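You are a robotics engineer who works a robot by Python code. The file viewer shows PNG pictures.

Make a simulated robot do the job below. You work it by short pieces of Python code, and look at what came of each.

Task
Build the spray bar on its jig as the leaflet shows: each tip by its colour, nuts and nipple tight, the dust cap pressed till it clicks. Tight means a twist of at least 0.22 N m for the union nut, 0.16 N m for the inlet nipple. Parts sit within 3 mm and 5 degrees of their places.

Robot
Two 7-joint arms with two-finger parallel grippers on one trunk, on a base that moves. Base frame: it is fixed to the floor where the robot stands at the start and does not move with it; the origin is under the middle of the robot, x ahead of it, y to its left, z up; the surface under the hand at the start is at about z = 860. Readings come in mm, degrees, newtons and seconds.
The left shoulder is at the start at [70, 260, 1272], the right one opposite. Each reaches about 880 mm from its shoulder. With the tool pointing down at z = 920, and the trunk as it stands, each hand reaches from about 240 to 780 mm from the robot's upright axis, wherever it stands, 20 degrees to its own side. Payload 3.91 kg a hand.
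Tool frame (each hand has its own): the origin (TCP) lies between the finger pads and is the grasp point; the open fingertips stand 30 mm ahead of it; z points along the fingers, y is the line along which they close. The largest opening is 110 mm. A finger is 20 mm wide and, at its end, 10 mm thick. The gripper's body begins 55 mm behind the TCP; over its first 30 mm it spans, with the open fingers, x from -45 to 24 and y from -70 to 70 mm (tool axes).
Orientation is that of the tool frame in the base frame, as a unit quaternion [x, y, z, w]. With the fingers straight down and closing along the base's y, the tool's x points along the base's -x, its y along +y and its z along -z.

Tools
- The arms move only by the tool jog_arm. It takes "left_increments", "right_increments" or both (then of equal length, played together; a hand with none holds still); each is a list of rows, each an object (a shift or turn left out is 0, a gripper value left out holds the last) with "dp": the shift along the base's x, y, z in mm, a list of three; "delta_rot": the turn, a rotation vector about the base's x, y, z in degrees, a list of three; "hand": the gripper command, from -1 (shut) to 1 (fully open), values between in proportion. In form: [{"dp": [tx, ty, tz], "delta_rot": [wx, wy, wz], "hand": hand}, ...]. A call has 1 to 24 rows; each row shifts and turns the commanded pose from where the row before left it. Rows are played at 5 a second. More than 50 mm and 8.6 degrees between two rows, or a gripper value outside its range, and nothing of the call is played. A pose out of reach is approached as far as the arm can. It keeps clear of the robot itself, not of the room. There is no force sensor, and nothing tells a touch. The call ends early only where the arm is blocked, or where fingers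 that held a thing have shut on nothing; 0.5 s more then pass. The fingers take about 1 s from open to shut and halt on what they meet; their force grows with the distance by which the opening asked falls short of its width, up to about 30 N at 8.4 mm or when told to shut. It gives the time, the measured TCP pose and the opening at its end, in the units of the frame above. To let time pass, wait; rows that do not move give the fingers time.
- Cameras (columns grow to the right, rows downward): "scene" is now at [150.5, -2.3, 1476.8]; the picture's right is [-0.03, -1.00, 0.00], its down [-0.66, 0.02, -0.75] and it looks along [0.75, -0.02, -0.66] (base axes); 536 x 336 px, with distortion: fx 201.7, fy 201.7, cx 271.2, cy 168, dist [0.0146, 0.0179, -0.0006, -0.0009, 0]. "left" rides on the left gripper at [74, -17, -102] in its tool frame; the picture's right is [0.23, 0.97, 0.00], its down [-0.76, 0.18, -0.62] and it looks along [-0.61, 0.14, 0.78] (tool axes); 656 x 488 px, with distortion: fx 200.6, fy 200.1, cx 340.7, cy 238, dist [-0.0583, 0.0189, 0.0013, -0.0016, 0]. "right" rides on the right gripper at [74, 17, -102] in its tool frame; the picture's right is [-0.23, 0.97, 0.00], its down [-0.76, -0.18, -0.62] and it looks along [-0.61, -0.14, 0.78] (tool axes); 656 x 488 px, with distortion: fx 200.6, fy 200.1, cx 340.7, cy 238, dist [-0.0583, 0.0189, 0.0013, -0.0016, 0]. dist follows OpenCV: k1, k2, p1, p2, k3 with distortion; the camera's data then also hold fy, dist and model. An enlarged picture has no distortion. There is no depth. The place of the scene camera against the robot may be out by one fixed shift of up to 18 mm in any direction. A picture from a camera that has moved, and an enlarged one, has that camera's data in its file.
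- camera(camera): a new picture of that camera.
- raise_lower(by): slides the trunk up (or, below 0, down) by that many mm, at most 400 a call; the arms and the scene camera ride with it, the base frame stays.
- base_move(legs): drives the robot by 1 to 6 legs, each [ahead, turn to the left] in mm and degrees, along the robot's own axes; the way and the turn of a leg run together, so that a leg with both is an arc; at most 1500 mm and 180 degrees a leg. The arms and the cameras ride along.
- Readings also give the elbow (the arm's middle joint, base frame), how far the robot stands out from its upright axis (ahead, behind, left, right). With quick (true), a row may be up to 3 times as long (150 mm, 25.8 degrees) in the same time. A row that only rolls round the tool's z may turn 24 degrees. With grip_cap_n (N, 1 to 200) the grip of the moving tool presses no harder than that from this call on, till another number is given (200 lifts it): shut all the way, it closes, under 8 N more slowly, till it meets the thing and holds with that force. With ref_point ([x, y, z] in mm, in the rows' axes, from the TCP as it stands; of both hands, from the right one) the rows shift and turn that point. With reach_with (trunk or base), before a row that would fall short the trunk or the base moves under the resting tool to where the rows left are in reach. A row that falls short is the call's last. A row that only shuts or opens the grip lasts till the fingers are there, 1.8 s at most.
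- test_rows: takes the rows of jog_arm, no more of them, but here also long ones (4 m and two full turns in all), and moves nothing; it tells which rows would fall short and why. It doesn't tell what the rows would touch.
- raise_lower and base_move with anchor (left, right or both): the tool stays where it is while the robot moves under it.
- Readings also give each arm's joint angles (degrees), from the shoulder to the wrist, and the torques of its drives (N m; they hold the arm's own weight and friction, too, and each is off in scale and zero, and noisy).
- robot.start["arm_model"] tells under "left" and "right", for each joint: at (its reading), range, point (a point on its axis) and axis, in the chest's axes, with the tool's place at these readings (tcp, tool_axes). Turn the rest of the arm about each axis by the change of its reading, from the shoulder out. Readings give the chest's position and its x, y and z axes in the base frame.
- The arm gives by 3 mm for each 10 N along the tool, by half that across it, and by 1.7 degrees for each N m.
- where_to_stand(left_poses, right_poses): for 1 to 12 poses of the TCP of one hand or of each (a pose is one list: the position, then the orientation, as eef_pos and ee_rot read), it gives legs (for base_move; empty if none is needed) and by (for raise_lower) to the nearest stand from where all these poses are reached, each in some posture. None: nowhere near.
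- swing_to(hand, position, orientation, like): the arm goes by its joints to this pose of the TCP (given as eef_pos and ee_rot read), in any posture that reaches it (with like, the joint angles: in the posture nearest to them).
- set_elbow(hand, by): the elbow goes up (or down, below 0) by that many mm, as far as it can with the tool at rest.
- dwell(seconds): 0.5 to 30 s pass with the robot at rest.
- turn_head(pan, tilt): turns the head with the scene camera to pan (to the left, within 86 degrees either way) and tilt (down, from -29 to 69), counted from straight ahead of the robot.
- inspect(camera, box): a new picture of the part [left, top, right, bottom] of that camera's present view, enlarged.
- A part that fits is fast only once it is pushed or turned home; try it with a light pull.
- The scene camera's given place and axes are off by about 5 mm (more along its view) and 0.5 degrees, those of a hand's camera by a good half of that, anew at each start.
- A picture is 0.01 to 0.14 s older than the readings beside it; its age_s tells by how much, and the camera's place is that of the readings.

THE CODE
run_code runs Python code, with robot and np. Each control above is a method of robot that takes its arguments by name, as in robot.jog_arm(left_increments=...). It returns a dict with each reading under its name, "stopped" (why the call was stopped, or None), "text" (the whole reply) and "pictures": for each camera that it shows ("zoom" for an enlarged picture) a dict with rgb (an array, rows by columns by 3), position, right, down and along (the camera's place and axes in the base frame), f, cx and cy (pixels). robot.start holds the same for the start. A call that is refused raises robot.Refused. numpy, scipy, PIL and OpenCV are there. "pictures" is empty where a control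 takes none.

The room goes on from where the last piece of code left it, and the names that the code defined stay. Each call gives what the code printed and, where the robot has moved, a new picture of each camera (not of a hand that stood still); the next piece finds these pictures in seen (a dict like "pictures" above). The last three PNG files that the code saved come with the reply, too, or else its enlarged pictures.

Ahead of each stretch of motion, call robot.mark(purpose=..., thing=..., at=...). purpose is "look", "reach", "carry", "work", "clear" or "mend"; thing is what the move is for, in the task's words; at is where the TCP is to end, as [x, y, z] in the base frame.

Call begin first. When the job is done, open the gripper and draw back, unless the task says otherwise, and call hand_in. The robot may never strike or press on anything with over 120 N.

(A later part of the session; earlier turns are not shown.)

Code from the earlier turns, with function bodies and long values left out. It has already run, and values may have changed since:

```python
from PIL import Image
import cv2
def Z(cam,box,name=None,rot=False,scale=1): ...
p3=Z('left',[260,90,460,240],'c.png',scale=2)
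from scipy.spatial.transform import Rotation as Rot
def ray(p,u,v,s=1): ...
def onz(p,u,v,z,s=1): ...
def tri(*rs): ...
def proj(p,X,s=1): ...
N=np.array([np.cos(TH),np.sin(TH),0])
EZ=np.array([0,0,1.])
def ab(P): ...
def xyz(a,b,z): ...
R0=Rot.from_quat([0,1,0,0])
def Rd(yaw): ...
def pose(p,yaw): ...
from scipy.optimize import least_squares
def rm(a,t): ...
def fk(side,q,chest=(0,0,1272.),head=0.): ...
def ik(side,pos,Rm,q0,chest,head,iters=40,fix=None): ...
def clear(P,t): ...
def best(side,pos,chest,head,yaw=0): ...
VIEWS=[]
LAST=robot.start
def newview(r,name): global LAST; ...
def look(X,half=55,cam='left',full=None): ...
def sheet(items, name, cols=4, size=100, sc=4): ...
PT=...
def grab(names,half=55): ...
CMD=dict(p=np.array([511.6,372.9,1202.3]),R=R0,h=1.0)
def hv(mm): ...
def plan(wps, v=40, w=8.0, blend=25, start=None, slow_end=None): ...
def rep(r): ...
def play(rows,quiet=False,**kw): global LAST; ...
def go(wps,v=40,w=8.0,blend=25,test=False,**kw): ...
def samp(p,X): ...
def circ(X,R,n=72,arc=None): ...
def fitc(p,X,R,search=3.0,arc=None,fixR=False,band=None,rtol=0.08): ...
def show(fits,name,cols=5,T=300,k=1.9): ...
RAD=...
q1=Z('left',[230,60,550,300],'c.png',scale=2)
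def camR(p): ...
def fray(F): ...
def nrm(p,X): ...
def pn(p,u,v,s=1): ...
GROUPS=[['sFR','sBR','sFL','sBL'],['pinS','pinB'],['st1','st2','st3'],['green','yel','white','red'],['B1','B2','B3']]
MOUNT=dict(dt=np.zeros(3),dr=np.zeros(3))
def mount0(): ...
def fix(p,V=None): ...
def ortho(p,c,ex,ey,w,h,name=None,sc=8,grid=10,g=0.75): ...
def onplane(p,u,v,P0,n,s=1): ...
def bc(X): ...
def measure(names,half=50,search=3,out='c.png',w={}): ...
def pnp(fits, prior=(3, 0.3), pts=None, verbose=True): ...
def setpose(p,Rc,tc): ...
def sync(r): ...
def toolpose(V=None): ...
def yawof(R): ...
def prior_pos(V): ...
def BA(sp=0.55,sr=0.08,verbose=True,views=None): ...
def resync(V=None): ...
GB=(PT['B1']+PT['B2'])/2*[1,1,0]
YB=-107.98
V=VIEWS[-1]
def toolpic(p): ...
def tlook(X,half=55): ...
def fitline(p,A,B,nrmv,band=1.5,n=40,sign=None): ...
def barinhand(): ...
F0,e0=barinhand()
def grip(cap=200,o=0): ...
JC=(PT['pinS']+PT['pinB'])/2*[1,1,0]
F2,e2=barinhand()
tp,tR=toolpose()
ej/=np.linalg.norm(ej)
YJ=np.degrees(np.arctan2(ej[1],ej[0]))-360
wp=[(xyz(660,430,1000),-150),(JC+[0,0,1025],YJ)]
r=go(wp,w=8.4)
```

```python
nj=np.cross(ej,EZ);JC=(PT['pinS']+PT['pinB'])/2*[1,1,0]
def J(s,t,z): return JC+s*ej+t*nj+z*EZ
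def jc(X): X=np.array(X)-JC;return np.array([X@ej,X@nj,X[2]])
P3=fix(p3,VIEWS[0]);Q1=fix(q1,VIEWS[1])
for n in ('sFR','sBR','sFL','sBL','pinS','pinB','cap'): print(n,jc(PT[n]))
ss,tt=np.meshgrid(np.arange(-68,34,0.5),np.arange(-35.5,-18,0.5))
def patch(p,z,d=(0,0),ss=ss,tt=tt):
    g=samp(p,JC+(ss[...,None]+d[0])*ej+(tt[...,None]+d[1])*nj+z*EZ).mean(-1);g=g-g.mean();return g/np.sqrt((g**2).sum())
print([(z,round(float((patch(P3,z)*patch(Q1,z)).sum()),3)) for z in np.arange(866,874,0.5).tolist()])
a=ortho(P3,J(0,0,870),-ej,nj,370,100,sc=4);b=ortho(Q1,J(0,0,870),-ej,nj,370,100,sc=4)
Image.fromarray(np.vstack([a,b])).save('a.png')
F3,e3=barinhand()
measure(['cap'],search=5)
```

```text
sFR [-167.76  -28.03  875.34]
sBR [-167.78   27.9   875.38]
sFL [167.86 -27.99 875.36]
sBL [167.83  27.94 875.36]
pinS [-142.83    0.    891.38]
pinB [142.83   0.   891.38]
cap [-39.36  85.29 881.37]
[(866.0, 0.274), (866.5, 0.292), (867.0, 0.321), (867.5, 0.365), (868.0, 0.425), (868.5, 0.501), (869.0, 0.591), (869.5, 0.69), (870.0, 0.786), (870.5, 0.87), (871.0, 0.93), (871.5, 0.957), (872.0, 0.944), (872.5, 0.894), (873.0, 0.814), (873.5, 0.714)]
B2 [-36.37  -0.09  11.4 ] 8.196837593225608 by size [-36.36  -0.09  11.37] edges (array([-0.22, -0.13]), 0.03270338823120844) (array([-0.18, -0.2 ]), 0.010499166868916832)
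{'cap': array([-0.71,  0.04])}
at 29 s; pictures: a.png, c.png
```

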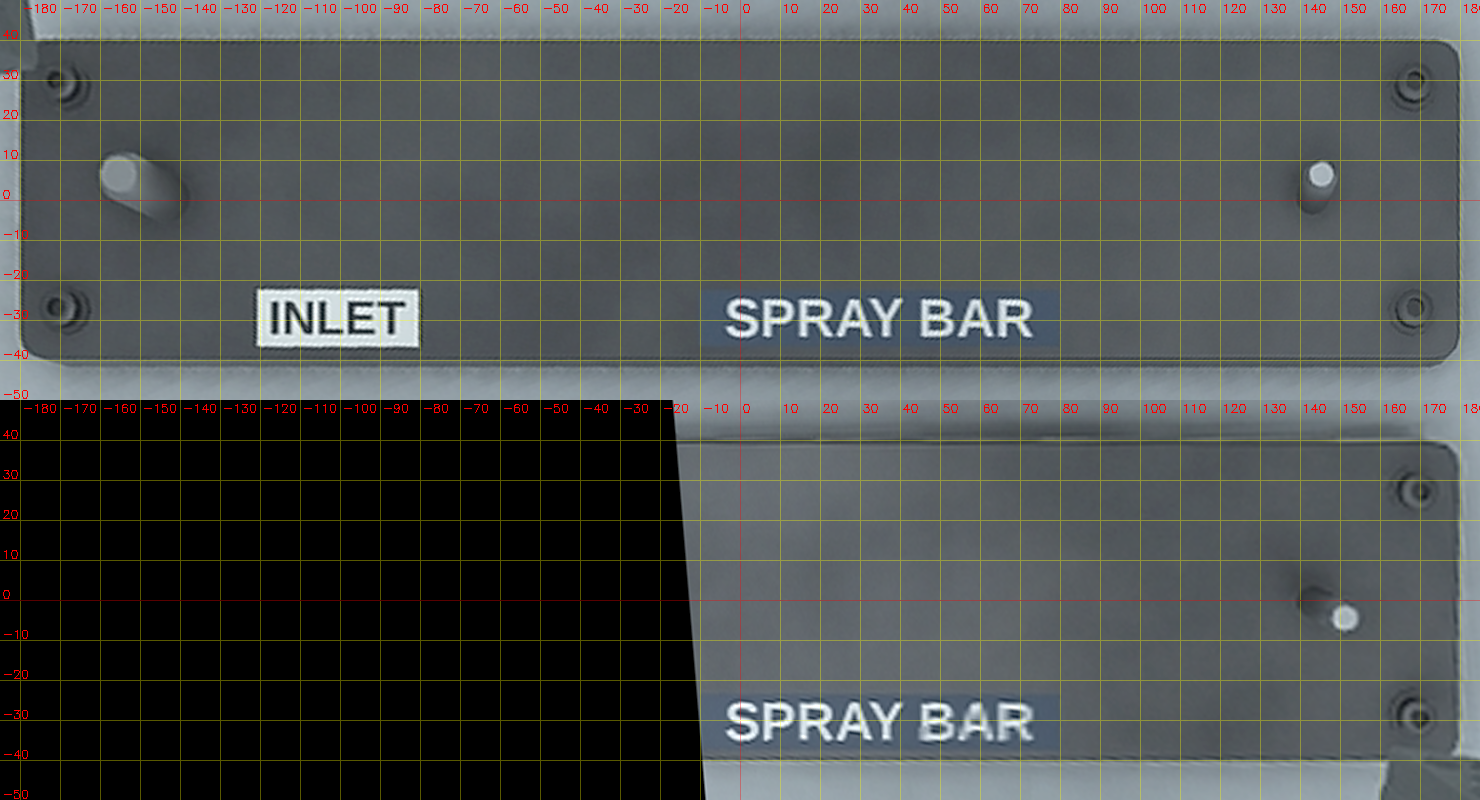

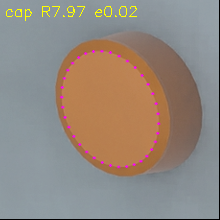

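```python
def solvepose(lines=(),radii=(),sp=0.7,sr=0.1,V=None,names=None):
    # lines: (pic, observed point, true point on line, true direction)
    V=V or VIEWS[-1];t0,Rm0=mount0()
    Rg=Rot.from_matrix([camR(V['full']),Rot.from_quat(V['quat']).as_matrix()@Rm0]).mean([0.6,0.4]).as_matrix()
    R=Rg@Rot.from_rotvec(np.radians(MOUNT['dr'])).as_matrix();t=prior_pos(V)+Rg@MOUNT['dt']
    fits={n:F for n,F in V.get('F',{}).items() if names is None or n in names}
    def f(x):
        Rc=Rot.from_rotvec(np.radians(x[3:])).as_matrix()@R;tc=t+x[:3];r=[]
        for n,F in fits.items():
            c=(PT[n]-tc)@Rc;r+=list((c[:2]/c[2]-nrm(F['p'],F['X']))*F.get('w',1)/np.hypot(0.0003,0.08/c[2]))
            if n in radii: r.append((F['R']*np.linalg.norm(c)/np.linalg.norm(F['X']-F['p']['position'])-RAD[n])/0.025)
        for p,Xo,A,D in lines:
            d=Rc@np.r_[nrm(p,Xo),1];m=np.cross(d,D);m/=np.linalg.norm(m);r.append((A-tc)@m/0.1)
        return np.r_[r,x[:3]/sp,x[3:]/sr]
    s=least_squares(f,np.zeros(6),loss='soft_l1',f_scale=2)
    V['Rc']=Rot.from_rotvec(np.radians(s.x[3:])).as_matrix()@R;V['tc']=t+s.x[:3]
    tp,tR=toolpose(V);print('pose corr',s.x,'res',s.fun[:-6].round(1),'\n  tcp',tp,'ypr',yawof(tR),'true-cmd',tp-CMD['p'],(tR*CMD['R'].inv()).as_rotvec(degrees=True))
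    return tp,tR
def jigedge(t,s0,s1,half=100,band=2.5,sign=1):
    V=VIEWS[-1];A=J(s0,t,871.0);B=J(s1,t,871.0);p=fix(look((A+B)/2,half,full=fix(V['full'])))
    x,e=fitline(p,A,B,nj*np.sign(t),band=band,sign=sign);print('edge',t,x,e)
    return [(p,A+x[0]*nj*np.sign(t),A,ej),(p,B+x[1]*nj*np.sign(t),B,ej)]
print('ref back',fitline(P3,J(-160,40,871),J(160,40,871),nj,2,sign=1),'ref front',fitline(Q1,J(-150,-40,871),J(-5,-40,871),-nj,2,sign=1))
VIEWS[-1]['F']['cap']['w']=1;RAD['cap']=7.96
L=jigedge(40,-120,60)
tp,tR=solvepose(L,radii=['cap'])
def H(tR): return (tR*R0.inv()).as_matrix()
BH=np.array([-1.36,-0.10,-36.95])
def barerr(tp,tR):
    for s in (-143,143): print('  hole',s,jc(tp+H(tR)@(BH+[s,0,0]))-[s,0,871.4])
barerr(tp,tR)
Image.fromarray(L[0][0]['rgb']).save('a.png')
```

```text
ref back (array([-0.28, -0.17]), 0.0792491886882154) ref front (array([-0.06, -0.09]), 0.10747953737944509)
edge 40 [-0.73 -0.7 ] 0.07123672967362865
pose corr [ 0.19  0.34 -0.13  0.03 -0.01 -0.  ] res [-0.1  0.1  0.4 -0.1  0. ] 
  tcp [ 579.75  433.84 1024.94] ypr [80.4   0.14  0.35] true-cmd [-0.74  1.57 -0.06] [-0.08  0.37  0.17]
  hole -143 [  0.06  -0.77 116.94]
  hole 143 [  0.06  -1.61 116.24]
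at 29 s; pictures: a.png
```

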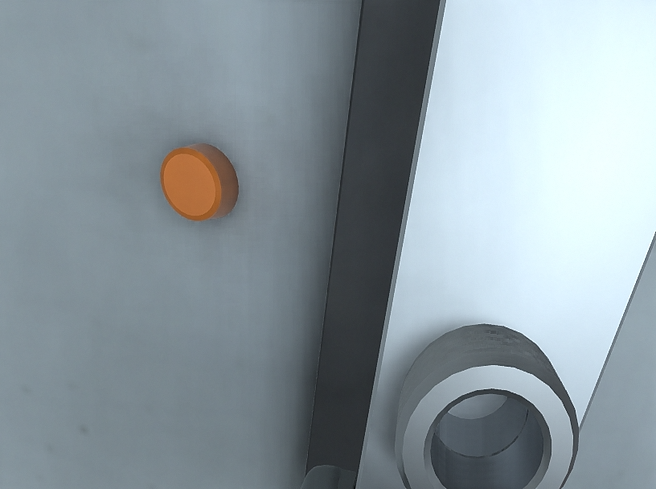

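```python
resync()
def barTCP(dz): return J(0,0,871.4+dz)-H(Rd(YJ))@BH
r=go([(barTCP(26),YJ+0.04)],v=28)
newview(r,'barlow')
measure(['cap'],search=4,w={'cap':1})
L=jigedge(39.9,-100,-20,half=110)+jigedge(-39.9,-100,-25,half=110)
tp,tR=solvepose(L,radii=['cap']);barerr(tp,tR);F3,e3=barinhand()
Image.fromarray(np.hstack([L[0][0]['rgb'],L[2][0]['rgb']])).save('a.png')
```

```text
t 30.8 stop None pos [579.3 434.4 934.1] err [-1.38  0.87 -0.25] rerr [ 0.32 -0.03 -0.25] open 35.7
   q [82.9, 105.3, -134.2, 107.3, -39.9, -11.8, -159.7] tq [-0.57, 3.55, 6.51, -0.09, -0.09, 0.02, -0.06] elb [460.7, 524.9, 1381.3] chest [113.5, 0.8, 1392.5]
{'cap': array([-2.27,  1.67])}
edge 39.9 [-2.2  -2.14] 0.02168123766480079
edge -39.9 [1.95 1.85] 0.028031094525953648
pose corr [ 0.96 -1.28  0.66 -0.03 -0.08  0.01] res [-0.8 -0.   0.3 -0.3 -0.7  0.4 -0.2] 
  tcp [579.56 433.92 934.74] ypr [80.01 -0.23 -0.04] true-cmd [-1.12  0.39  0.39] [ 0.22 -0.08 -0.27]
  hole -143 [ 0.35 -1.71 25.8 ]
  hole 143 [ 0.34 -0.59 26.96]
B2 [-36.39  -0.09  11.4 ] 8.1950742770923 by size [-36.37  -0.08  11.35] edges (array([-0.21, -0.16]), 0.02147496943723938) (array([1.36, 1.28]), 0.016786843084840575)
at 31 s; pictures: scene, left, c.png, a.png
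```

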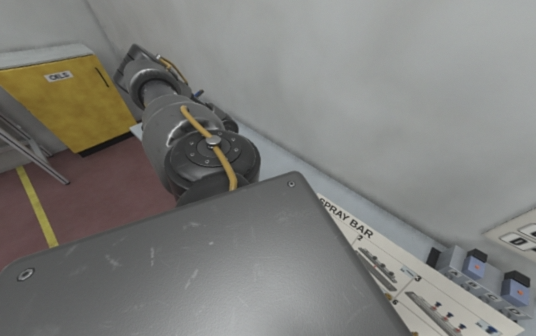

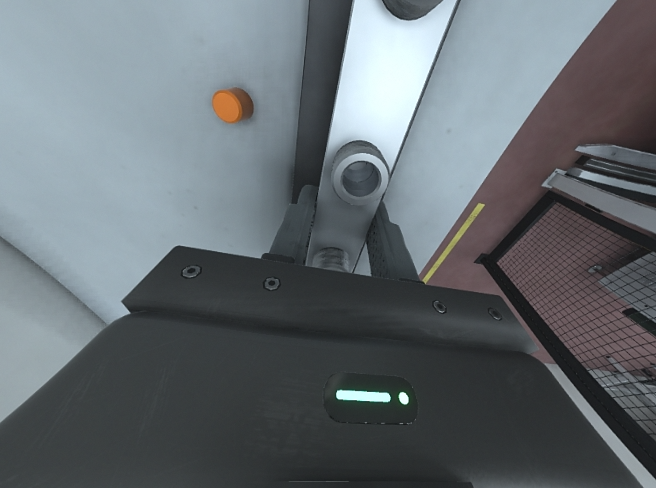

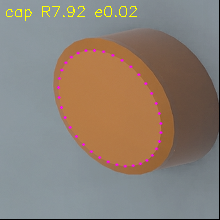

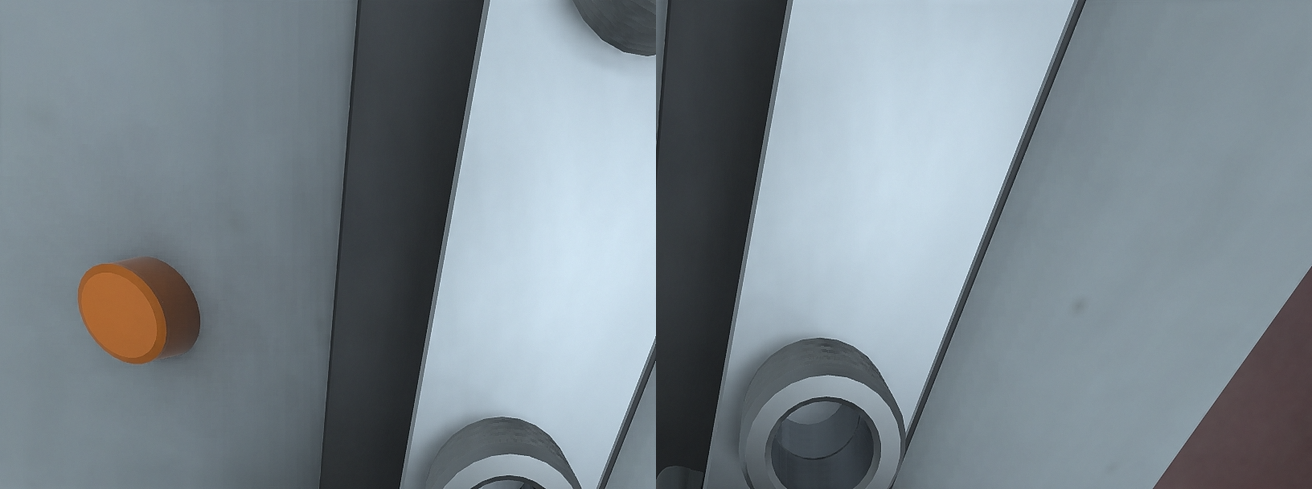

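```python
resync()
r=go([(barTCP(21.5),YJ+0.04)],v=5)
def barmeas(name):
    newview(LAST,name)
    measure(['cap'],search=4,w={'cap':1})
    solvepose(radii=['cap'])
    L=jigedge(39.9,-100,-20,half=110)+jigedge(-39.9,-100,-25,half=110,band=1.5)
    tp,tR=solvepose(L,radii=['cap']);barerr(tp,tR);barinhand()
barmeas('barlow2')
```

```text
t 31.7 stop None pos [580.4 433.7 929.2] err [-0.28  0.17 -0.65] rerr [-0.18 -0.15 -0.41] open 35.7
   q [77.2, 103.2, -132.5, 106.8, -35.4, -10.8, -158.8] tq [0.0, 5.36, 5.43, -0.16, 0.07, 0.01, -0.1] elb [472.0, 522.8, 1387.8] chest [113.8, 0.8, 1392.1]
{'cap': array([-0.94,  0.65])}
pose corr [ 0.77 -0.56  0.4  -0.03 -0.05 -0.02] res [-0.1 -0.  -0.1] 
  tcp [581.22 433.39 929.62] ypr [79.89  0.17 -0.25] true-cmd [ 0.54 -0.14 -0.23] [-0.21 -0.22 -0.38]
edge 39.9 [0.   0.19] 0.02600611770813272
edge -39.9 [ 0.16 -0.07] 0.023712825580325343
pose corr [ 0.64 -0.7   0.34 -0.01 -0.09  0.06] res [-0.8  0.  -0.1 -0.3 -1.   0.8 -0.2] 
  tcp [581.06 433.26 929.58] ypr [79.97  0.15 -0.29] true-cmd [ 0.38 -0.26 -0.27] [-0.19 -0.26 -0.3 ]
  hole -143 [-0.29 -0.06 21.6 ]
  hole 143 [-0.29  1.25 20.86]
B2 [-36.39  -0.1   11.4 ] 8.193815180282241 by size [-36.37  -0.09  11.33] edges (array([-0.22, -0.18]), 0.012433667781345706) (array([-0.18, -0.21]), 0.005830671572643081)
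at 32 s; pictures: scene, left, c.png
```

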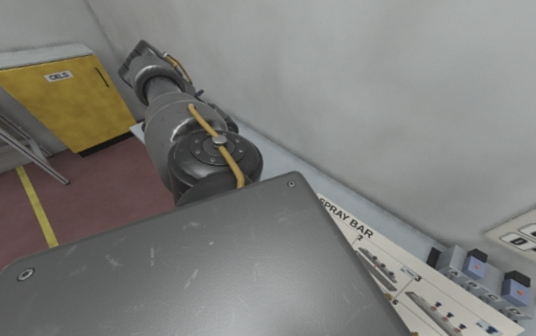

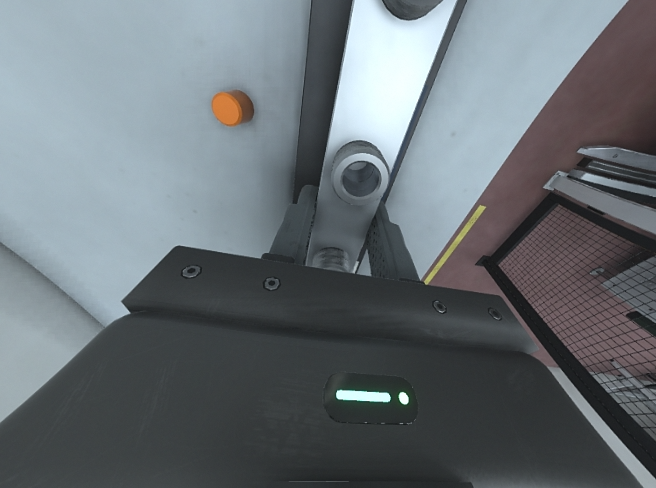

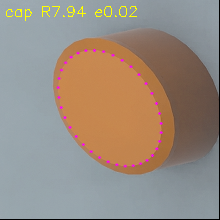

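```python
resync()
r=go([(barTCP(11),YJ+0.04)],v=4)
barmeas('barlow3')
tp,tR=toolpose()
if tp[2]-CMD['p'][2]<1.5:
    r=go([(CMD['p']-[0,0,11.8],)],v=4)
    barmeas('barseat')
```

```text
t 33.1 stop None pos [580.3 432.9 919. ] err [-0.38 -0.63 -0.35] rerr [ 0.24 -0.1  -0.09] open 35.7
   q [67.9, 99.6, -129.1, 105.9, -29.7, -10.5, -156.4] tq [1.25, 7.42, 4.26, 0.65, -0.07, 0.26, 0.01] elb [496.2, 510.5, 1389.7] chest [113.3, 1.2, 1392.6]
{'cap': array([-1.61,  1.23])}
pose corr [ 0.45 -0.75  1.09 -0.03 -0.04 -0.02] res [-0.1 -0.1 -0.7] 
  tcp [580.8  432.97 919.39] ypr [80.2  -0.25 -0.01] true-cmd [ 0.12 -0.55  0.04] [ 0.24 -0.05 -0.07]
edge 39.9 [0.18 0.28] 0.026208694771286706
edge -39.9 [-0.22 -0.34] 0.02206127977021724
pose corr [ 0.2  -0.87  1.34 -0.01 -0.06  0.01] res [-1.   0.   0.1 -0.4 -1.   0.4 -0.2] 
  tcp [580.54 432.87 919.66] ypr [80.24 -0.26 -0.02] true-cmd [-0.14 -0.65  0.31] [ 0.26 -0.07 -0.04]
  hole -143 [-0.5  -0.   10.64]
  hole 143 [-0.5  -0.03 11.96]
B2 [-36.38  -0.1   11.4 ] 8.195527919826901 by size [-36.36  -0.09  11.35] edges (array([-0.21, -0.2 ]), 0.010776469749616088) (array([-0.17, -0.21]), 0.014158803148022814)
t 34.3 stop None pos [580.3 433.5 909.5] err [-0.38 -0.03  1.95] rerr [-0.16  0.01  0.07] open 35.8
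   q [55.3, 96.5, -121.9, 104.3, -23.7, -9.3, -155.1] tq [1.83, 9.79, 3.21, -0.01, -0.27, 0.29, 0.02] elb [512.8, 501.0, 1390.2] chest [113.0, 0.9, 1394.6]
{'cap': array([-0.52,  0.97])}
pose corr [ 0.66 -0.74  0.23 -0.03 -0.03 -0.02] res [-0.1 -0.1  0. ] 
  tcp [580.71 433.01 910.04] ypr [80.19  0.06 -0.06] true-cmd [ 0.03 -0.52  2.49] [-0.07 -0.05 -0.08]
edge 39.9 [0.09 0.15] 0.027304343390996612
edge -39.9 [0.11 0.04] 0.021127271480305923
pose corr [ 0.5  -0.8   0.12 -0.02 -0.09 -0.  ] res [-0.8  0.  -0.  -0.5 -0.9  0.5  0.1] 
  tcp [580.63 432.97 909.94] ypr [80.21  0.04 -0.11] true-cmd [-0.05 -0.55  2.39] [-0.06 -0.1  -0.06]
  hole -143 [-0.58  0.06  1.69]
  hole 143 [-0.58  0.16  1.49]
B2 [-36.29  -0.07  11.4 ] 8.19917492214678 by size [-36.29  -0.07  11.39] edges (array([-0.21, -0.18]), 0.00953943199168858) (array([0.28, 0.35]), 0.4121586229946834)
at 34 s; pictures: scene, left, c.png
```

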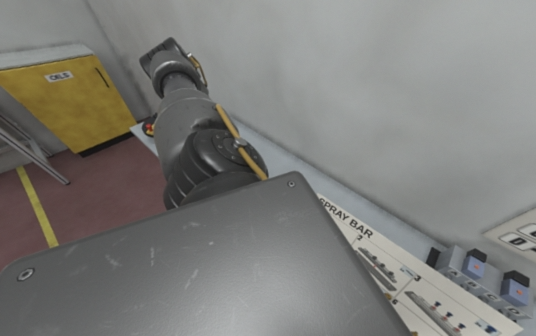

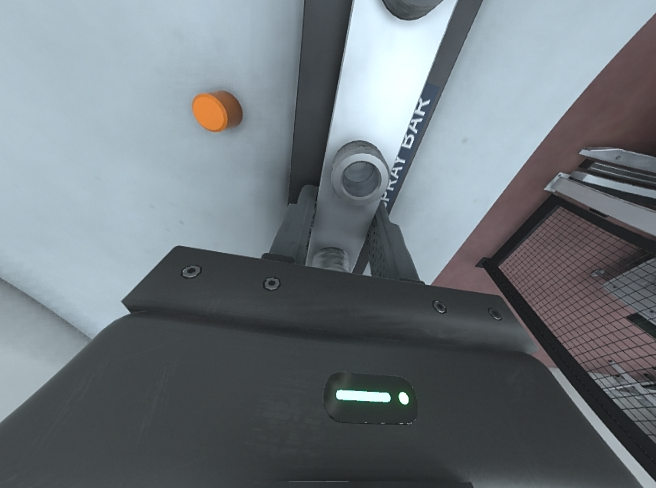

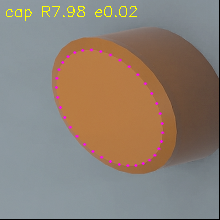

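```python
robot.mark(purpose='work',thing='spray bar',at=list(barTCP(0)))
r=go([(CMD['p']-[0,0,4],)],v=2)
barmeas('barpress')
```

```text
t 35.1 stop None pos [580.3 433.4 909.5] err [-0.38 -0.13  5.95] rerr [-0.09 -0.07  0.07] open 35.8
   q [55.2, 96.4, -121.9, 104.1, -23.6, -9.3, -155.0] tq [-0.02, 7.7, 2.23, 0.66, -0.25, 0.85, 0.06] elb [511.3, 501.2, 1386.4] chest [112.2, -0.6, 1394.2]
{'cap': array([-0.35,  2.9 ])}
pose corr [ 0.28 -1.76  0.43 -0.05 -0.02 -0.03] res [-0.1 -0.1 -0.3] 
  tcp [580.72 433.02 909.71] ypr [80.23  0.01 -0.1 ] true-cmd [ 0.04 -0.51  6.16] [-0.03 -0.09 -0.04]
edge 39.9 [0.2  0.22] 0.025570338949564425
edge -39.9 [-0.08 -0.17] 0.03130885033373924
pose corr [ 0.04 -1.85  0.5  -0.03 -0.06 -0.02] res [-1.  -0.   0.1 -0.8 -0.9  0.5 -0. ] 
  tcp [580.54 432.97 909.8 ] ypr [80.24 -0.01 -0.13] true-cmd [-0.14 -0.56  6.25] [-0.01 -0.13 -0.03]
  hole -143 [-0.57  0.06  1.41]
  hole 143 [-0.57  0.03  1.48]
B2 [-36.17  -0.04  11.4 ] 8.200101611416462 by size [-36.17  -0.04  11.4 ] edges (array([-0.21, -0.16]), 0.022881715273527573) (array([0.36, 0.42]), 0.04666790602353921)
at 35 s; pictures: scene, c.png
```

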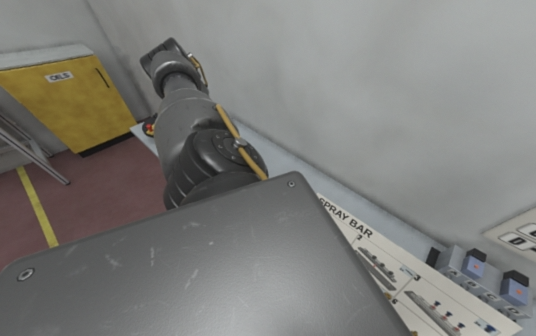

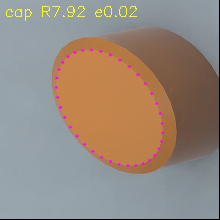

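```python
robot.mark(purpose='clear',thing='spray bar',at=list(J(0,0,990)))
rows=[dict(dp=[0,0,5.5]),dict(hand=hv(48))]
play(rows,quiet=True)
r=go([(J(0,0,975),),(J(-40,30,1030),YJ,48)],v=30,blend=20)
newview(r,'overbar')
for n,s in dict(Y=-105,R=-35,G=35).items(): PT['b'+n]=J(s*0.999,0,921.2);RAD['b'+n]=8.2
PT['inlet']=J(105*0.999,0,903);RAD['inlet']=8.2;RAD['pinB']=4.22;RAD['pinS']=2.81
for n in ('sFR','sBR','sFL','sBL'): RAD[n]=2.29
GROUPS.append(['bY','bR','bG'])
```

```text
t 38.3 stop None pos [ 603.9  387.2 1029.9] err [ 0.57 -0.46 -0.1 ] rerr [ 0.16 -0.01  0.04] open 47.5
   q [60.1, 107.1, -95.8, 120.1, -55.6, -9.0, -145.5] tq [0.95, 8.43, 5.87, -0.94, 0.07, 0.0, -0.01] elb [466.5, 521.3, 1428.1] chest [111.9, 0.6, 1394.7]
at 38 s; pictures: scene, left
```

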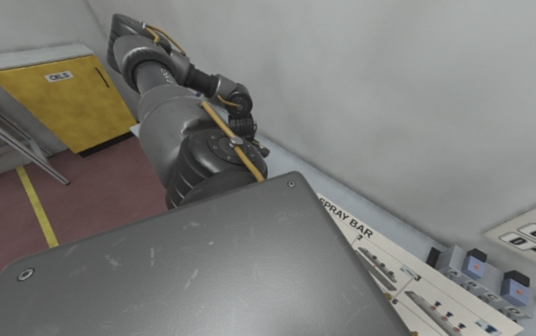

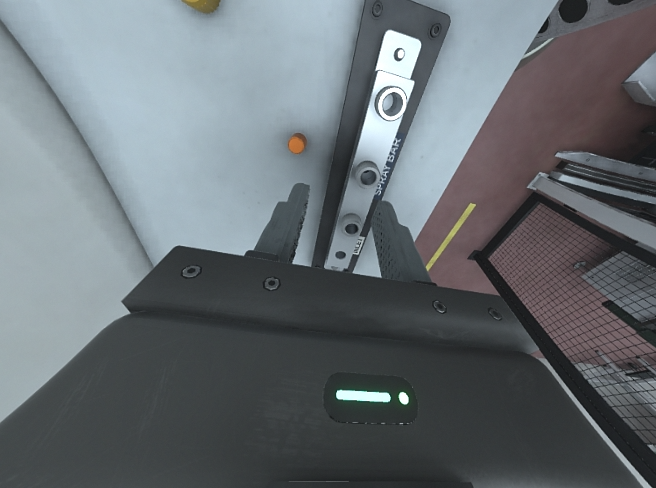

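```python
measure(['bY','bR','bG','inlet','pinS','sFR','sBR','cap'],search=3,w={'cap':1})
V=VIEWS[-1]
def side(p,X,w=50,h=50,sc=14,name=None):
    d=X-p['position'];d[2]=0;d/=np.linalg.norm(d)
    return ortho(p,X,np.cross(d,EZ),EZ,w,h,name,sc=sc,grid=5)
def over(p,X,rings,name=None,T=700,k=2.0,g=0.7,col=(255,0,255),axis=None):
    Cs=[proj(p,circ(np.array(X,float)+dz*EZ,R,48)[0]) for dz,R in rings];A=np.vstack(Cs);c=(A.max(0)+A.min(0))/2;sc=T/(k*np.ptp(A,axis=0).max())
    M=np.array([[sc,0,T/2-c[0]*sc],[0,sc,T/2-c[1]*sc]]);t=cv2.warpAffine(p['rgb'],M,(T,T),flags=cv2.INTER_CUBIC);t=(255*(t/255.)**g).astype(np.uint8)
    for C in Cs:
        for c in C: cv2.circle(t,tuple(int(round(x*16)) for x in M@np.r_[c,1]),14,col,-1,cv2.LINE_AA,4)
    if name: Image.fromarray(t).save(name)
    return t
VN={W['name']:W for W in VIEWS}
rings=[(0,11.95),(-3,11.95),(-15,8.2)]
Image.fromarray(np.hstack([over(fix(VN['barlift']['z']['st1'],VN['barlift']),PT['st1'],rings,k=1.5),over(fix(VN['v1']['z']['red'],VN['v1']),PT['red'],[(0,4.5),(-4,7),(-20,7),(-20,12),(-23,12)],k=1.5)])).save('a.png')
Image.fromarray(np.hstack([V['z']['pinS']['rgb'],V['z']['inlet']['rgb']])).save('b.png')
```

```text
{'bY': array([-1.  ,  0.41]), 'bR': array([-0.89,  1.39]), 'bG': array([-0.71,  1.29]), 'inlet': array([-1.44, -3.39]), 'pinS': array([-1.13,  1.48]), 'sFR': array([-1.33,  1.36]), 'sBR': array([-1.02,  1.26]), 'cap': array([-0.67,  1.53])}
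at 38 s; pictures: c.png, a.png, b.png
```

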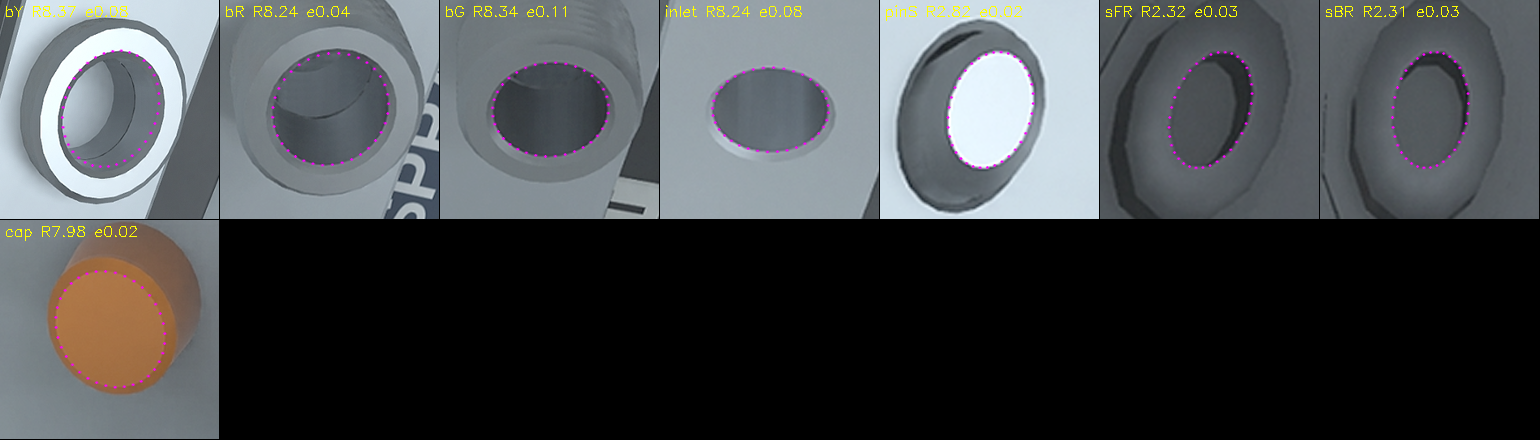

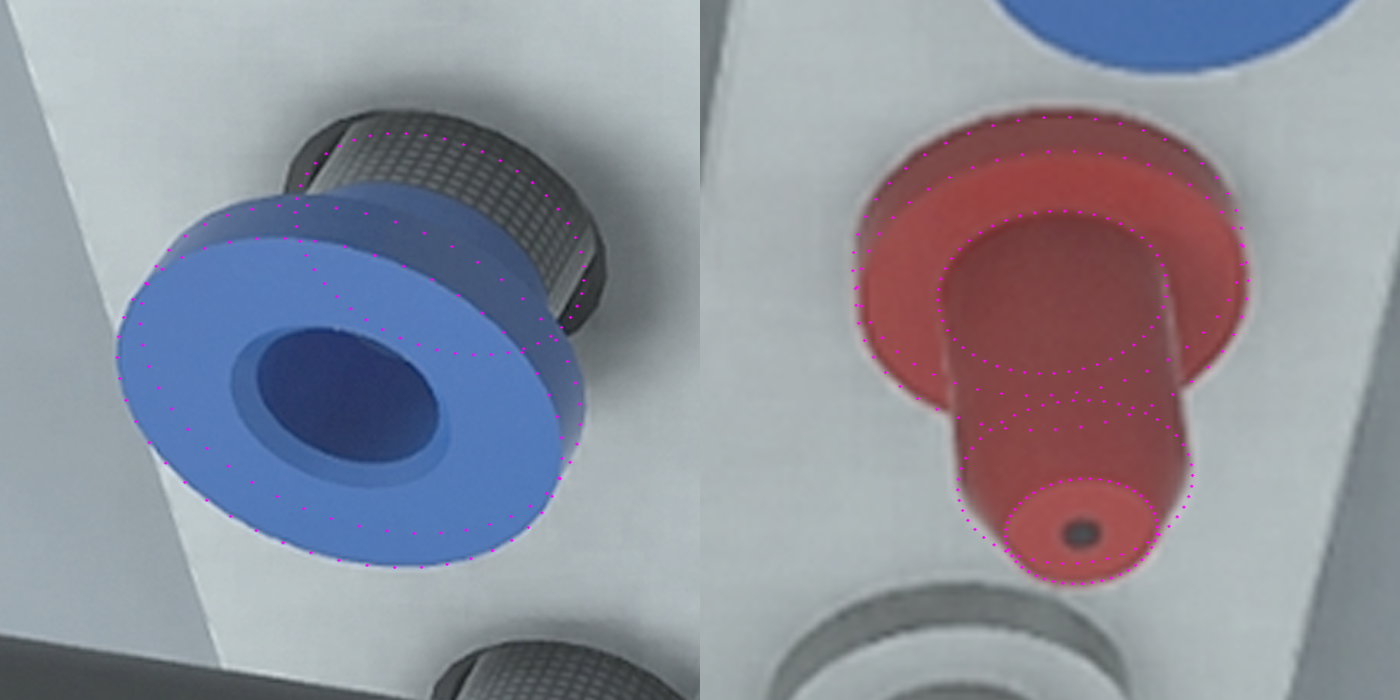

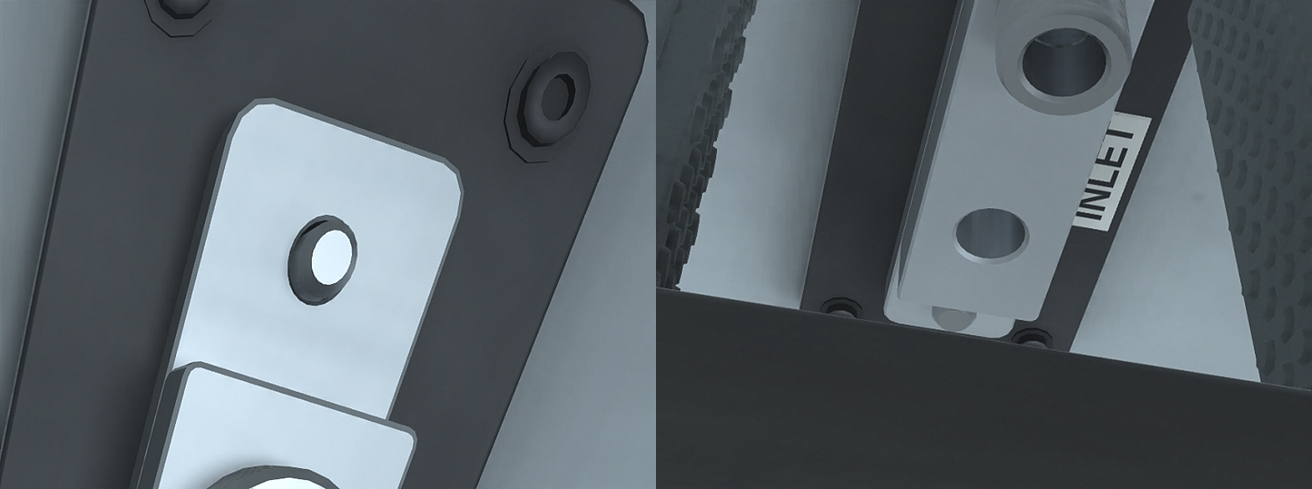

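```python
def fitr(p,X,rings,search=2.5,stol=0.0,free=True,band=None):
    # rings: (dz,R,arc) with arc in degrees from the direction toward the camera; fits centre in plane and a scale about the camera
    X=np.array(X,float);px=((X-p['position'])@p['along'])/p['f'];d=p['position']-X;a0=np.degrees(np.arctan2(d[1],d[0]))
    O=[];D=[]
    for rg in rings:
        arc=None if len(rg)<3 or rg[2] is None else [(a+a0,b+a0) for a,b in rg[2]]
        o,dd=circ([0,0,rg[0]],rg[1],72,arc);O.append(o);D.append(dd)
    O=np.vstack(O);D=np.vstack(D);sc=1.
    if search>0:
        st=max(px*0.8,search/16);g=np.arange(-search,search+1e-6,st);G=np.stack(np.meshgrid(g,g),-1).reshape(-1,2);G=np.c_[G,0*G[:,0]];ee=max(px,st);bs=-1
        for k in ([1] if not stol else 1+stol*np.array([-1,-.5,0,.5,1])):
            Q=X+G[:,None]+k*O[None,::2]
            s=np.sqrt(np.linalg.norm(samp(p,Q+ee*D[None,::2])-samp(p,Q-ee*D[None,::2]),axis=-1)).mean(1)
            if s.max()>bs: bs=s.max();b=(X+G[s.argmax()],k)
        X,sc=b
    for it in range(4):
        bd=(band or max(2.5*px,0.3))*(1 if it==0 else 0.7);o=np.linspace(-bd,bd,21)
        Q=X+sc*O[:,None]+o[None,:,None]*D[:,None]
        g=np.linalg.norm(samp(p,Q+0.7*px*D[:,None])-samp(p,Q-0.7*px*D[:,None]),axis=-1)
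        k=g.argmax(1);E=Q[np.arange(len(D)),k];w=np.sqrt(np.minimum(g.max(1)/np.median(g.max(1)),1))*((k>0)&(k<20))
        f=lambda x:w*(((E-np.r_[x[:2],X[2]]-(x[2] if free else 1)*O)*D).sum(1))
        s=least_squares(f,[X[0],X[1],sc],loss='cauchy',f_scale=0.5*px);X=np.r_[s.x[:2],X[2]];sc=s.x[2] if free else 1
    return dict(X=X,R=rings[0][1]*sc,sc=sc,rms=float(np.sqrt(np.mean(s.fun**2))),p=p,O=O,Xs=p['position']+(X-p['position'])/sc)
def show(fits,name,cols=5,T=300,k=1.6):
    tiles=[]
    for lab,F in fits.items():
        p=F['p'];C=proj(p,F['X']+F['sc']*F['O'][::2] if 'O' in F else circ(F['X'],F['R'],36)[0]);u,v=(C.max(0)+C.min(0))/2
        size=max(50,k*np.ptp(C,axis=0).max());sc=T/size
        M=np.array([[sc,0,T/2-u*sc],[0,sc,T/2-v*sc]])
        t=cv2.warpAffine(p['rgb'],M,(T,T),flags=cv2.INTER_CUBIC);t=(255*(t/255.)**0.75).astype(np.uint8)
        for c in C: cv2.circle(t,tuple(int(round(x*16)) for x in M@np.r_[c,1]),12,(255,0,255),-1,cv2.LINE_AA,4)
        cv2.putText(t,'%s R%.2f e%.2f'%(lab,F['R'],F['rms']),(4,16),0,0.5,(255,255,0),1);t[-1]=0;t[:,-1]=0;tiles.append(t)
    cols=min(cols,len(tiles))
    while len(tiles)%cols: tiles.append(np.zeros_like(tiles[0]))
    Image.fromarray(np.vstack([np.hstack(tiles[i:i+cols]) for i in range(0,len(tiles),cols)])).save(name)
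V=VIEWS[-1]
pY=fix(V['z']['bY']);X=PT['bY']+[-1,1.4,1]
for R in (9.2,12.0): F=fitc(pY,X,R,search=1,rtol=0.03);print(F['X'],F['R'])
RINGS={}
for n in ('bY','bR','bG'):
    PT[n][2]=922.2;RINGS[n]=[(0,9.2),(0,12.0)];RAD[n]=9.2
    V['F'][n]=fitr(fix(V['z'][n]),PT[n]+[-1,1.4,0],RINGS[n],search=1)
show({n:V['F'][n] for n in ('bY','bR','bG')},'a.png')
Finl=V['F'].pop('inlet')
GOOD=lambda:[W for W in VIEWS if len(W.get('F',{}))>=2]
BA(views=GOOD(),verbose=['bY','bR','bG','st1','red','pinS','cap'])
u,v=proj(Finl['p'],Finl['X'])[0];PT['inlet']=onz(fix(V['z']['inlet']),u,v,903);
JC=(PT['pinS']+PT['pinB'])/2*[1,1,0];ej=PT['pinB']-PT['pinS'];ej[2]=0;ej/=np.linalg.norm(ej);nj=np.cross(ej,EZ)
print([jc(PT[n]) for n in ('bY','bR','bG','inlet')])
tp,tR=toolpose();print(tp-CMD['p'],yawof(tR),yawof(CMD['R']))
```

```text
[561.7  330.07 922.2 ] 9.234362443126754
[561.7  330.07 922.2 ] 12.292232521058569
dt [-0.43  0.53  5.98] [0.25 0.49 0.94] dr [-0.1  -0.16  0.02] [0.07 0.08 0.09] ff [-0.15  0.72 -0.04] mount [ 69.39 -16.72 -98.12] cost 8.4 n 66
bad []
  bG [586.2  466.49 922.19] sd [ 5.5  37.58 51.42] ab [501.17 556.84] R [9.32]
  bR [574.34 397.55 922.19] sd [ 8.45 20.38 51.42] ab [500.85 486.89] R [9.33]
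  bY [562.51 328.69 922.19] sd [11.39  3.21 51.42] ab [500.55 417.02] R [9.37]
  cap [657.78 379.19 881.29] sd [0.33 0.33 1.14] ab [586.17 482.55] R [8.33 7.97 7.96 7.96]
  pinS [556.18 291.64 891.74] sd [0.34 0.37 1.01] ab [500.42 379.44] R [2.84 2.81 2.82 2.81 2.81 2.81]
  red [668.81  63.66 899.99] sd [0.56 0.59 1.14] ab [649.13 173.17] R [4.47 4.49 4.49]
  st1 [690.23 187.55 891.89] sd [0.37 0.4  1.06] ab [649.81 298.9 ] R [11.95 11.96 11.95 11.94]
[array([-105.22,   -0.01,  922.19]), array([-35.35,   0.03, 922.19]), array([ 34.6 ,   0.1 , 922.19]), array([ 99.48,   0.22, 903.  ])]
[ 0.12 -0.3   0.36] [80.25 -0.14  0.01] [80.23  0.    0.  ]
at 38 s; pictures: a.png
```

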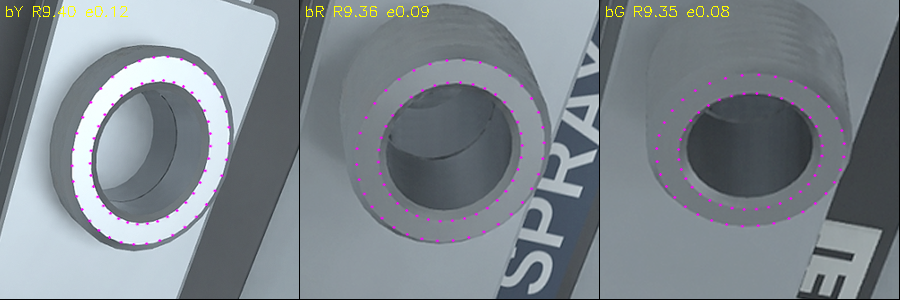

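```python
for n in ('bY','bR','bG'):
    RINGS[n]=[(0,9.2),(0,12.25)];V['F'][n]=fitr(fix(V['z'][n]),PT[n],RINGS[n],search=1);PT[n]=V['F'][n]['X'];print(jc(PT[n]),jc(V['F'][n]['Xs']))
resync();CMD['R']=Rd(YJ)
def at(X,z): return np.array([X[0],X[1],z],float)
def inhand(X,rings,half=50,search=3,stol=0.02,name=None):
    F=fitr(tlook(X,half),X,rings,search=search,stol=stol);print('hand frame',F['X'],'by size',F['Xs'],'rms',round(F['rms'],3))
    if name: show({'':F},name,T=500,k=2.6)
    return F
STR=[(0,11.95,[(-65,65),(120,240)]),(0,5.5)]
g=at(PT['st1'],PT['st1'][2]+23.5)
robot.mark(purpose='reach',thing='blue strainer',at=list(g))
r=go([(at(g,975),YJ,40),(g+[0,0,14],YJ,40),(g,)],v=32,blend=30)
newview(r,'st1g')
p=tlook([0,0,-23.5],50)
for R in (11.95,5.5): F=fitc(p,[0,0,-23.5],R,search=3,rtol=0.04);print(F['X'],F['R'])
Image.fromarray(p['rgb']).save('a.png')
```

```text
[-105.21   -0.01  922.19] [-105.22    0.01  922.24]
[-35.3    0.06 922.19] [-35.51   0.18 922.74]
[ 34.55   0.18 922.19] [ 34.33   0.25 922.5 ]
t 40.8 stop None pos [690.6 188.6 913.1] err [ 0.37  1.05 -2.29] rerr [ 0.18  0.15 -0.05] open 39.1
   q [57.8, 68.7, -93.2, 101.3, -58.9, -17.1, -127.1] tq [15.72, 8.05, 6.25, 0.73, 0.04, -0.11, -0.09] elb [625.2, 376.1, 1301.6] chest [112.0, 0.5, 1394.3]
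[ -0.36   0.34 -23.5 ] 12.05013294142219
[ -0.82  -0.21 -23.5 ] 5.297142546952634
at 41 s; pictures: scene, left, a.png
```

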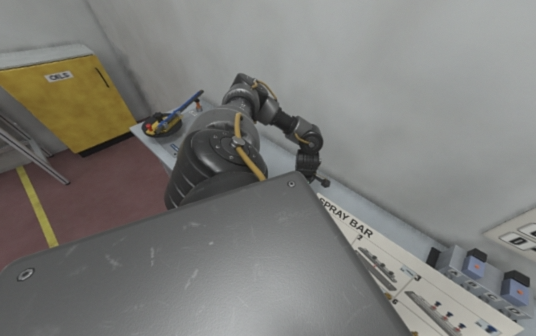

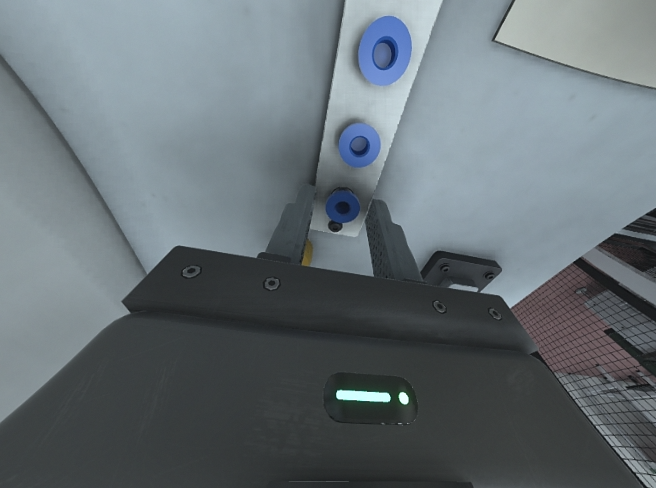

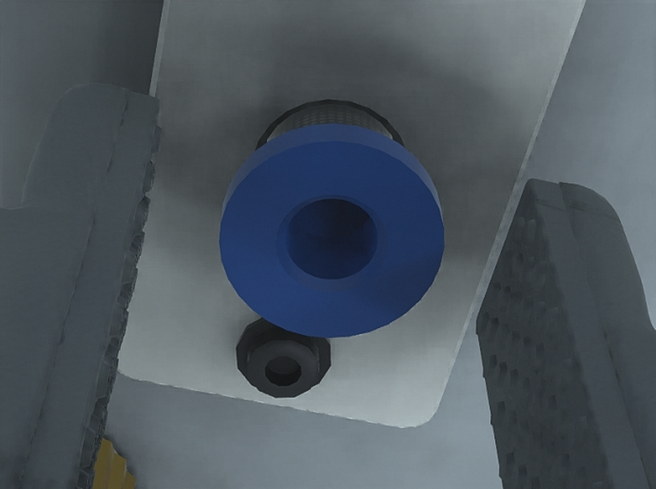

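```python
STR=[(0,11.95)]
for n in ('st1','st2','st3'): RINGS[n]=STR;RAD[n]=11.95
def measure(names,search=3,out='c.png',w={},quiet=False):
    V=VIEWS[-1];V.setdefault('F',{});full=fix(V['full']);done=[]
    for n in names:
        rg=RINGS.get(n,[(0,RAD[n])]);C=proj(full,circ(PT[n],max(x[1] for x in rg),24)[0]);c=(PT[n]-full['position'])
        if c@full['along']<0.3*np.linalg.norm(c) or C.min()<3 or C[:,0].max()>652: print('not in view',n);continue
        half=max(50,np.ptp(C[:,1])*0.9,np.ptp(C[:,0])*0.7)
        p=look(PT[n],half,full=full);V['z'][n]=p
        F=fitr(fix(p),PT[n],rg,search=search,stol=0.015);F['w']=w.get(n,1);V['F'][n]=F;done.append(n)
    if out and done: show({n:V['F'][n] for n in done},out,T=220,cols=7)
    if not quiet: print({n:(V['F'][n]['X']-PT[n])[:2] for n in done})
    return done
d=measure(['st1','st2','st3','sBR','sFR']);tp,tR=solvepose(radii=['st1','st2','st3'])
def rs(): CMD['p']=toolpose()[0].copy()
rs()
r=grip(12)
F=inhand([0,0,-22.5],STR)
tgt=at(PT['bG'],982)
robot.mark(purpose='carry',thing='blue strainer',at=list(at(tgt,953)))
p0=CMD['p'].copy()
r=go([(at(p0,950),),(at(p0,990),),(at(tgt,992),),(tgt,)],v=30,blend=22)
newview(r,'st1h');F=inhand(F['Xs'],STR,name='a.png')
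```

```text
{'st1': array([-0.45, -1.27]), 'st2': array([-0.36, -1.08]), 'st3': array([-0.35, -0.87]), 'sBR': array([-0.11, -1.64]), 'sFR': array([ 0.17, -1.68])}
pose corr [ 0.17  0.15  0.76  0.05 -0.    0.01] res [-0.2  0.7  0.3  0.2  0.5  0.6  0.  -0.9  0.7 -0.5  0.1  0.4 -0.1] 
  tcp [690.64 188.3  914.49] ypr [80.3  -0.09  0.19] true-cmd [ 0.41  0.75 -0.91] [0.12 0.17 0.07]
t 42.2 stop None pos [690.4 188.7 913.4] err [-0.24  0.4  -1.09] rerr [ 0.18  0.15 -0.05] open 23.2
   q [57.8, 68.7, -93.2, 101.4, -58.9, -17.1, -127.1] tq [15.57, 7.41, 6.37, 0.16, 0.05, -0.03, -0.08] elb [625.2, 376.1, 1301.6] chest [111.8, 0.6, 1394.3]
hand frame [ -1.16   0.01 -22.5 ] by size [ -1.4   -0.05 -22.09] rms 0.049
t 45.7 stop None pos [587.7 466.4 981.5] err [ 1.43 -0.02 -0.5 ] rerr [ 0.1   0.24 -0.05] open 23.2
   q [53.6, 107.8, -108.5, 107.4, -36.1, -3.5, -159.6] tq [-1.77, 10.33, 4.91, -1.58, 0.01, 0.03, 0.02] elb [460.7, 522.9, 1438.9] chest [113.2, -0.1, 1394.6]
hand frame [ -1.44  -0.05 -22.09] by size [ -1.61  -0.1  -21.8 ] rms 0.047
at 46 s; pictures: scene, left, c.png, a.png
```

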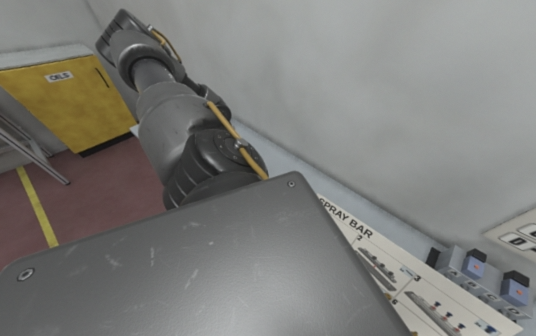

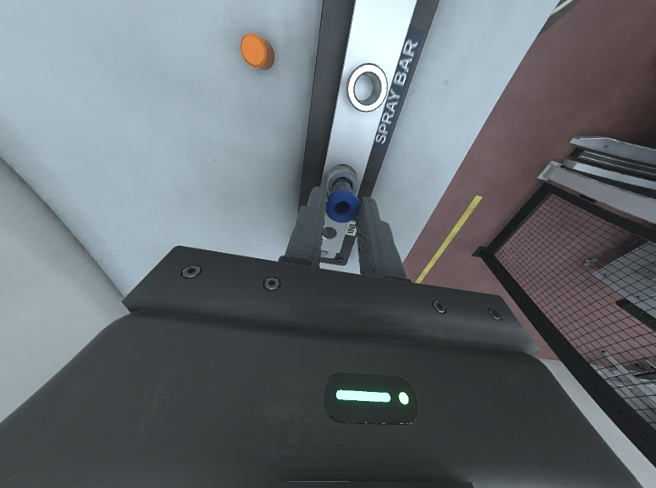

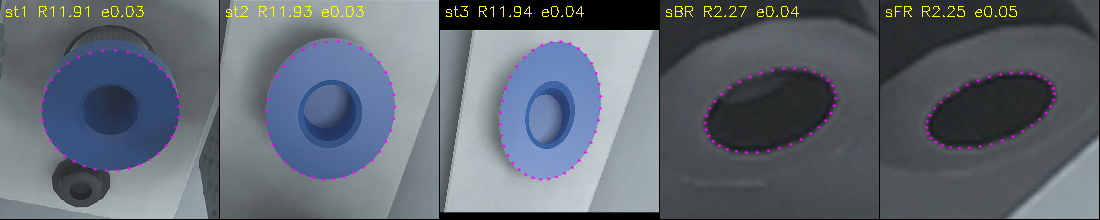

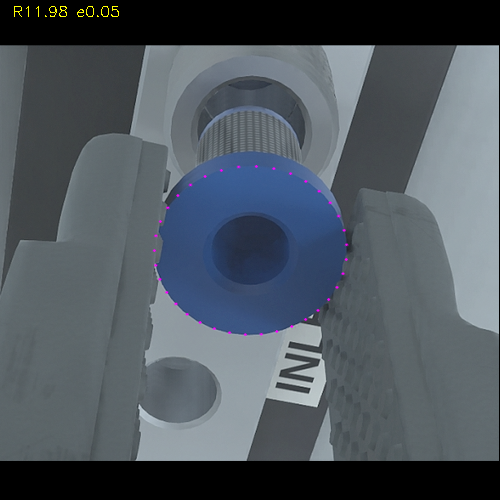

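```python
PH=F['X'].copy()
BOSS=[(0,9.2),(0,12.25)];BOSSN=[(0,9.2,[(-95,95)]),(0,12.25,[(-95,95)])]
RINGS['bG']=BOSSN
measure(['bR','bG','cap']);tp,tR=solvepose(radii=['bR','cap'])
p=tlook(PH-[0,0,12],50)
print('top',jc(tp+H(tR)@PH)-jc(PT['bG']))
for L in (24,26,28,30):
    G=fitr(p,PH-[0,0,L],[(0,7.4,[(-70,70)])],search=2.5,stol=0.04);print(L,G['X'],G['R'],G['rms'])
over(p,PH,[(0,11.95),(-4,11.95),(-26,7.5),(-28,7.5)],'a.png',T=900,k=1.5);
```

```text
{'bR': array([-0.17, -0.15]), 'bG': array([-0.3 , -0.26]), 'cap': array([-0.28,  0.03])}
pose corr [-0.19  0.25  0.35 -0.01  0.   -0.04] res [ 0.1  0.2  0.1  0.1  0.2 -0.1 -0.3  0.6] 
  tcp [587.1  466.72 981.93] ypr [80.23 -0.04  0.24] true-cmd [ 0.83  0.3  -0.07] [ 0.08  0.23 -0.  ]
top [-0.99  0.73 37.65]
24 [ -3.46  -0.7  -46.09] 7.228061340448781 0.018517548952582473
26 [ -2.54  -0.48 -48.09] 7.331467443687514 0.017021188163447915
28 [ -1.63  -0.26 -50.09] 7.425993442336808 0.018714923811745627
30 [ -0.71  -0.04 -52.09] 7.532027533696096 0.018479283616801175
at 46 s; pictures: c.png, a.png
```

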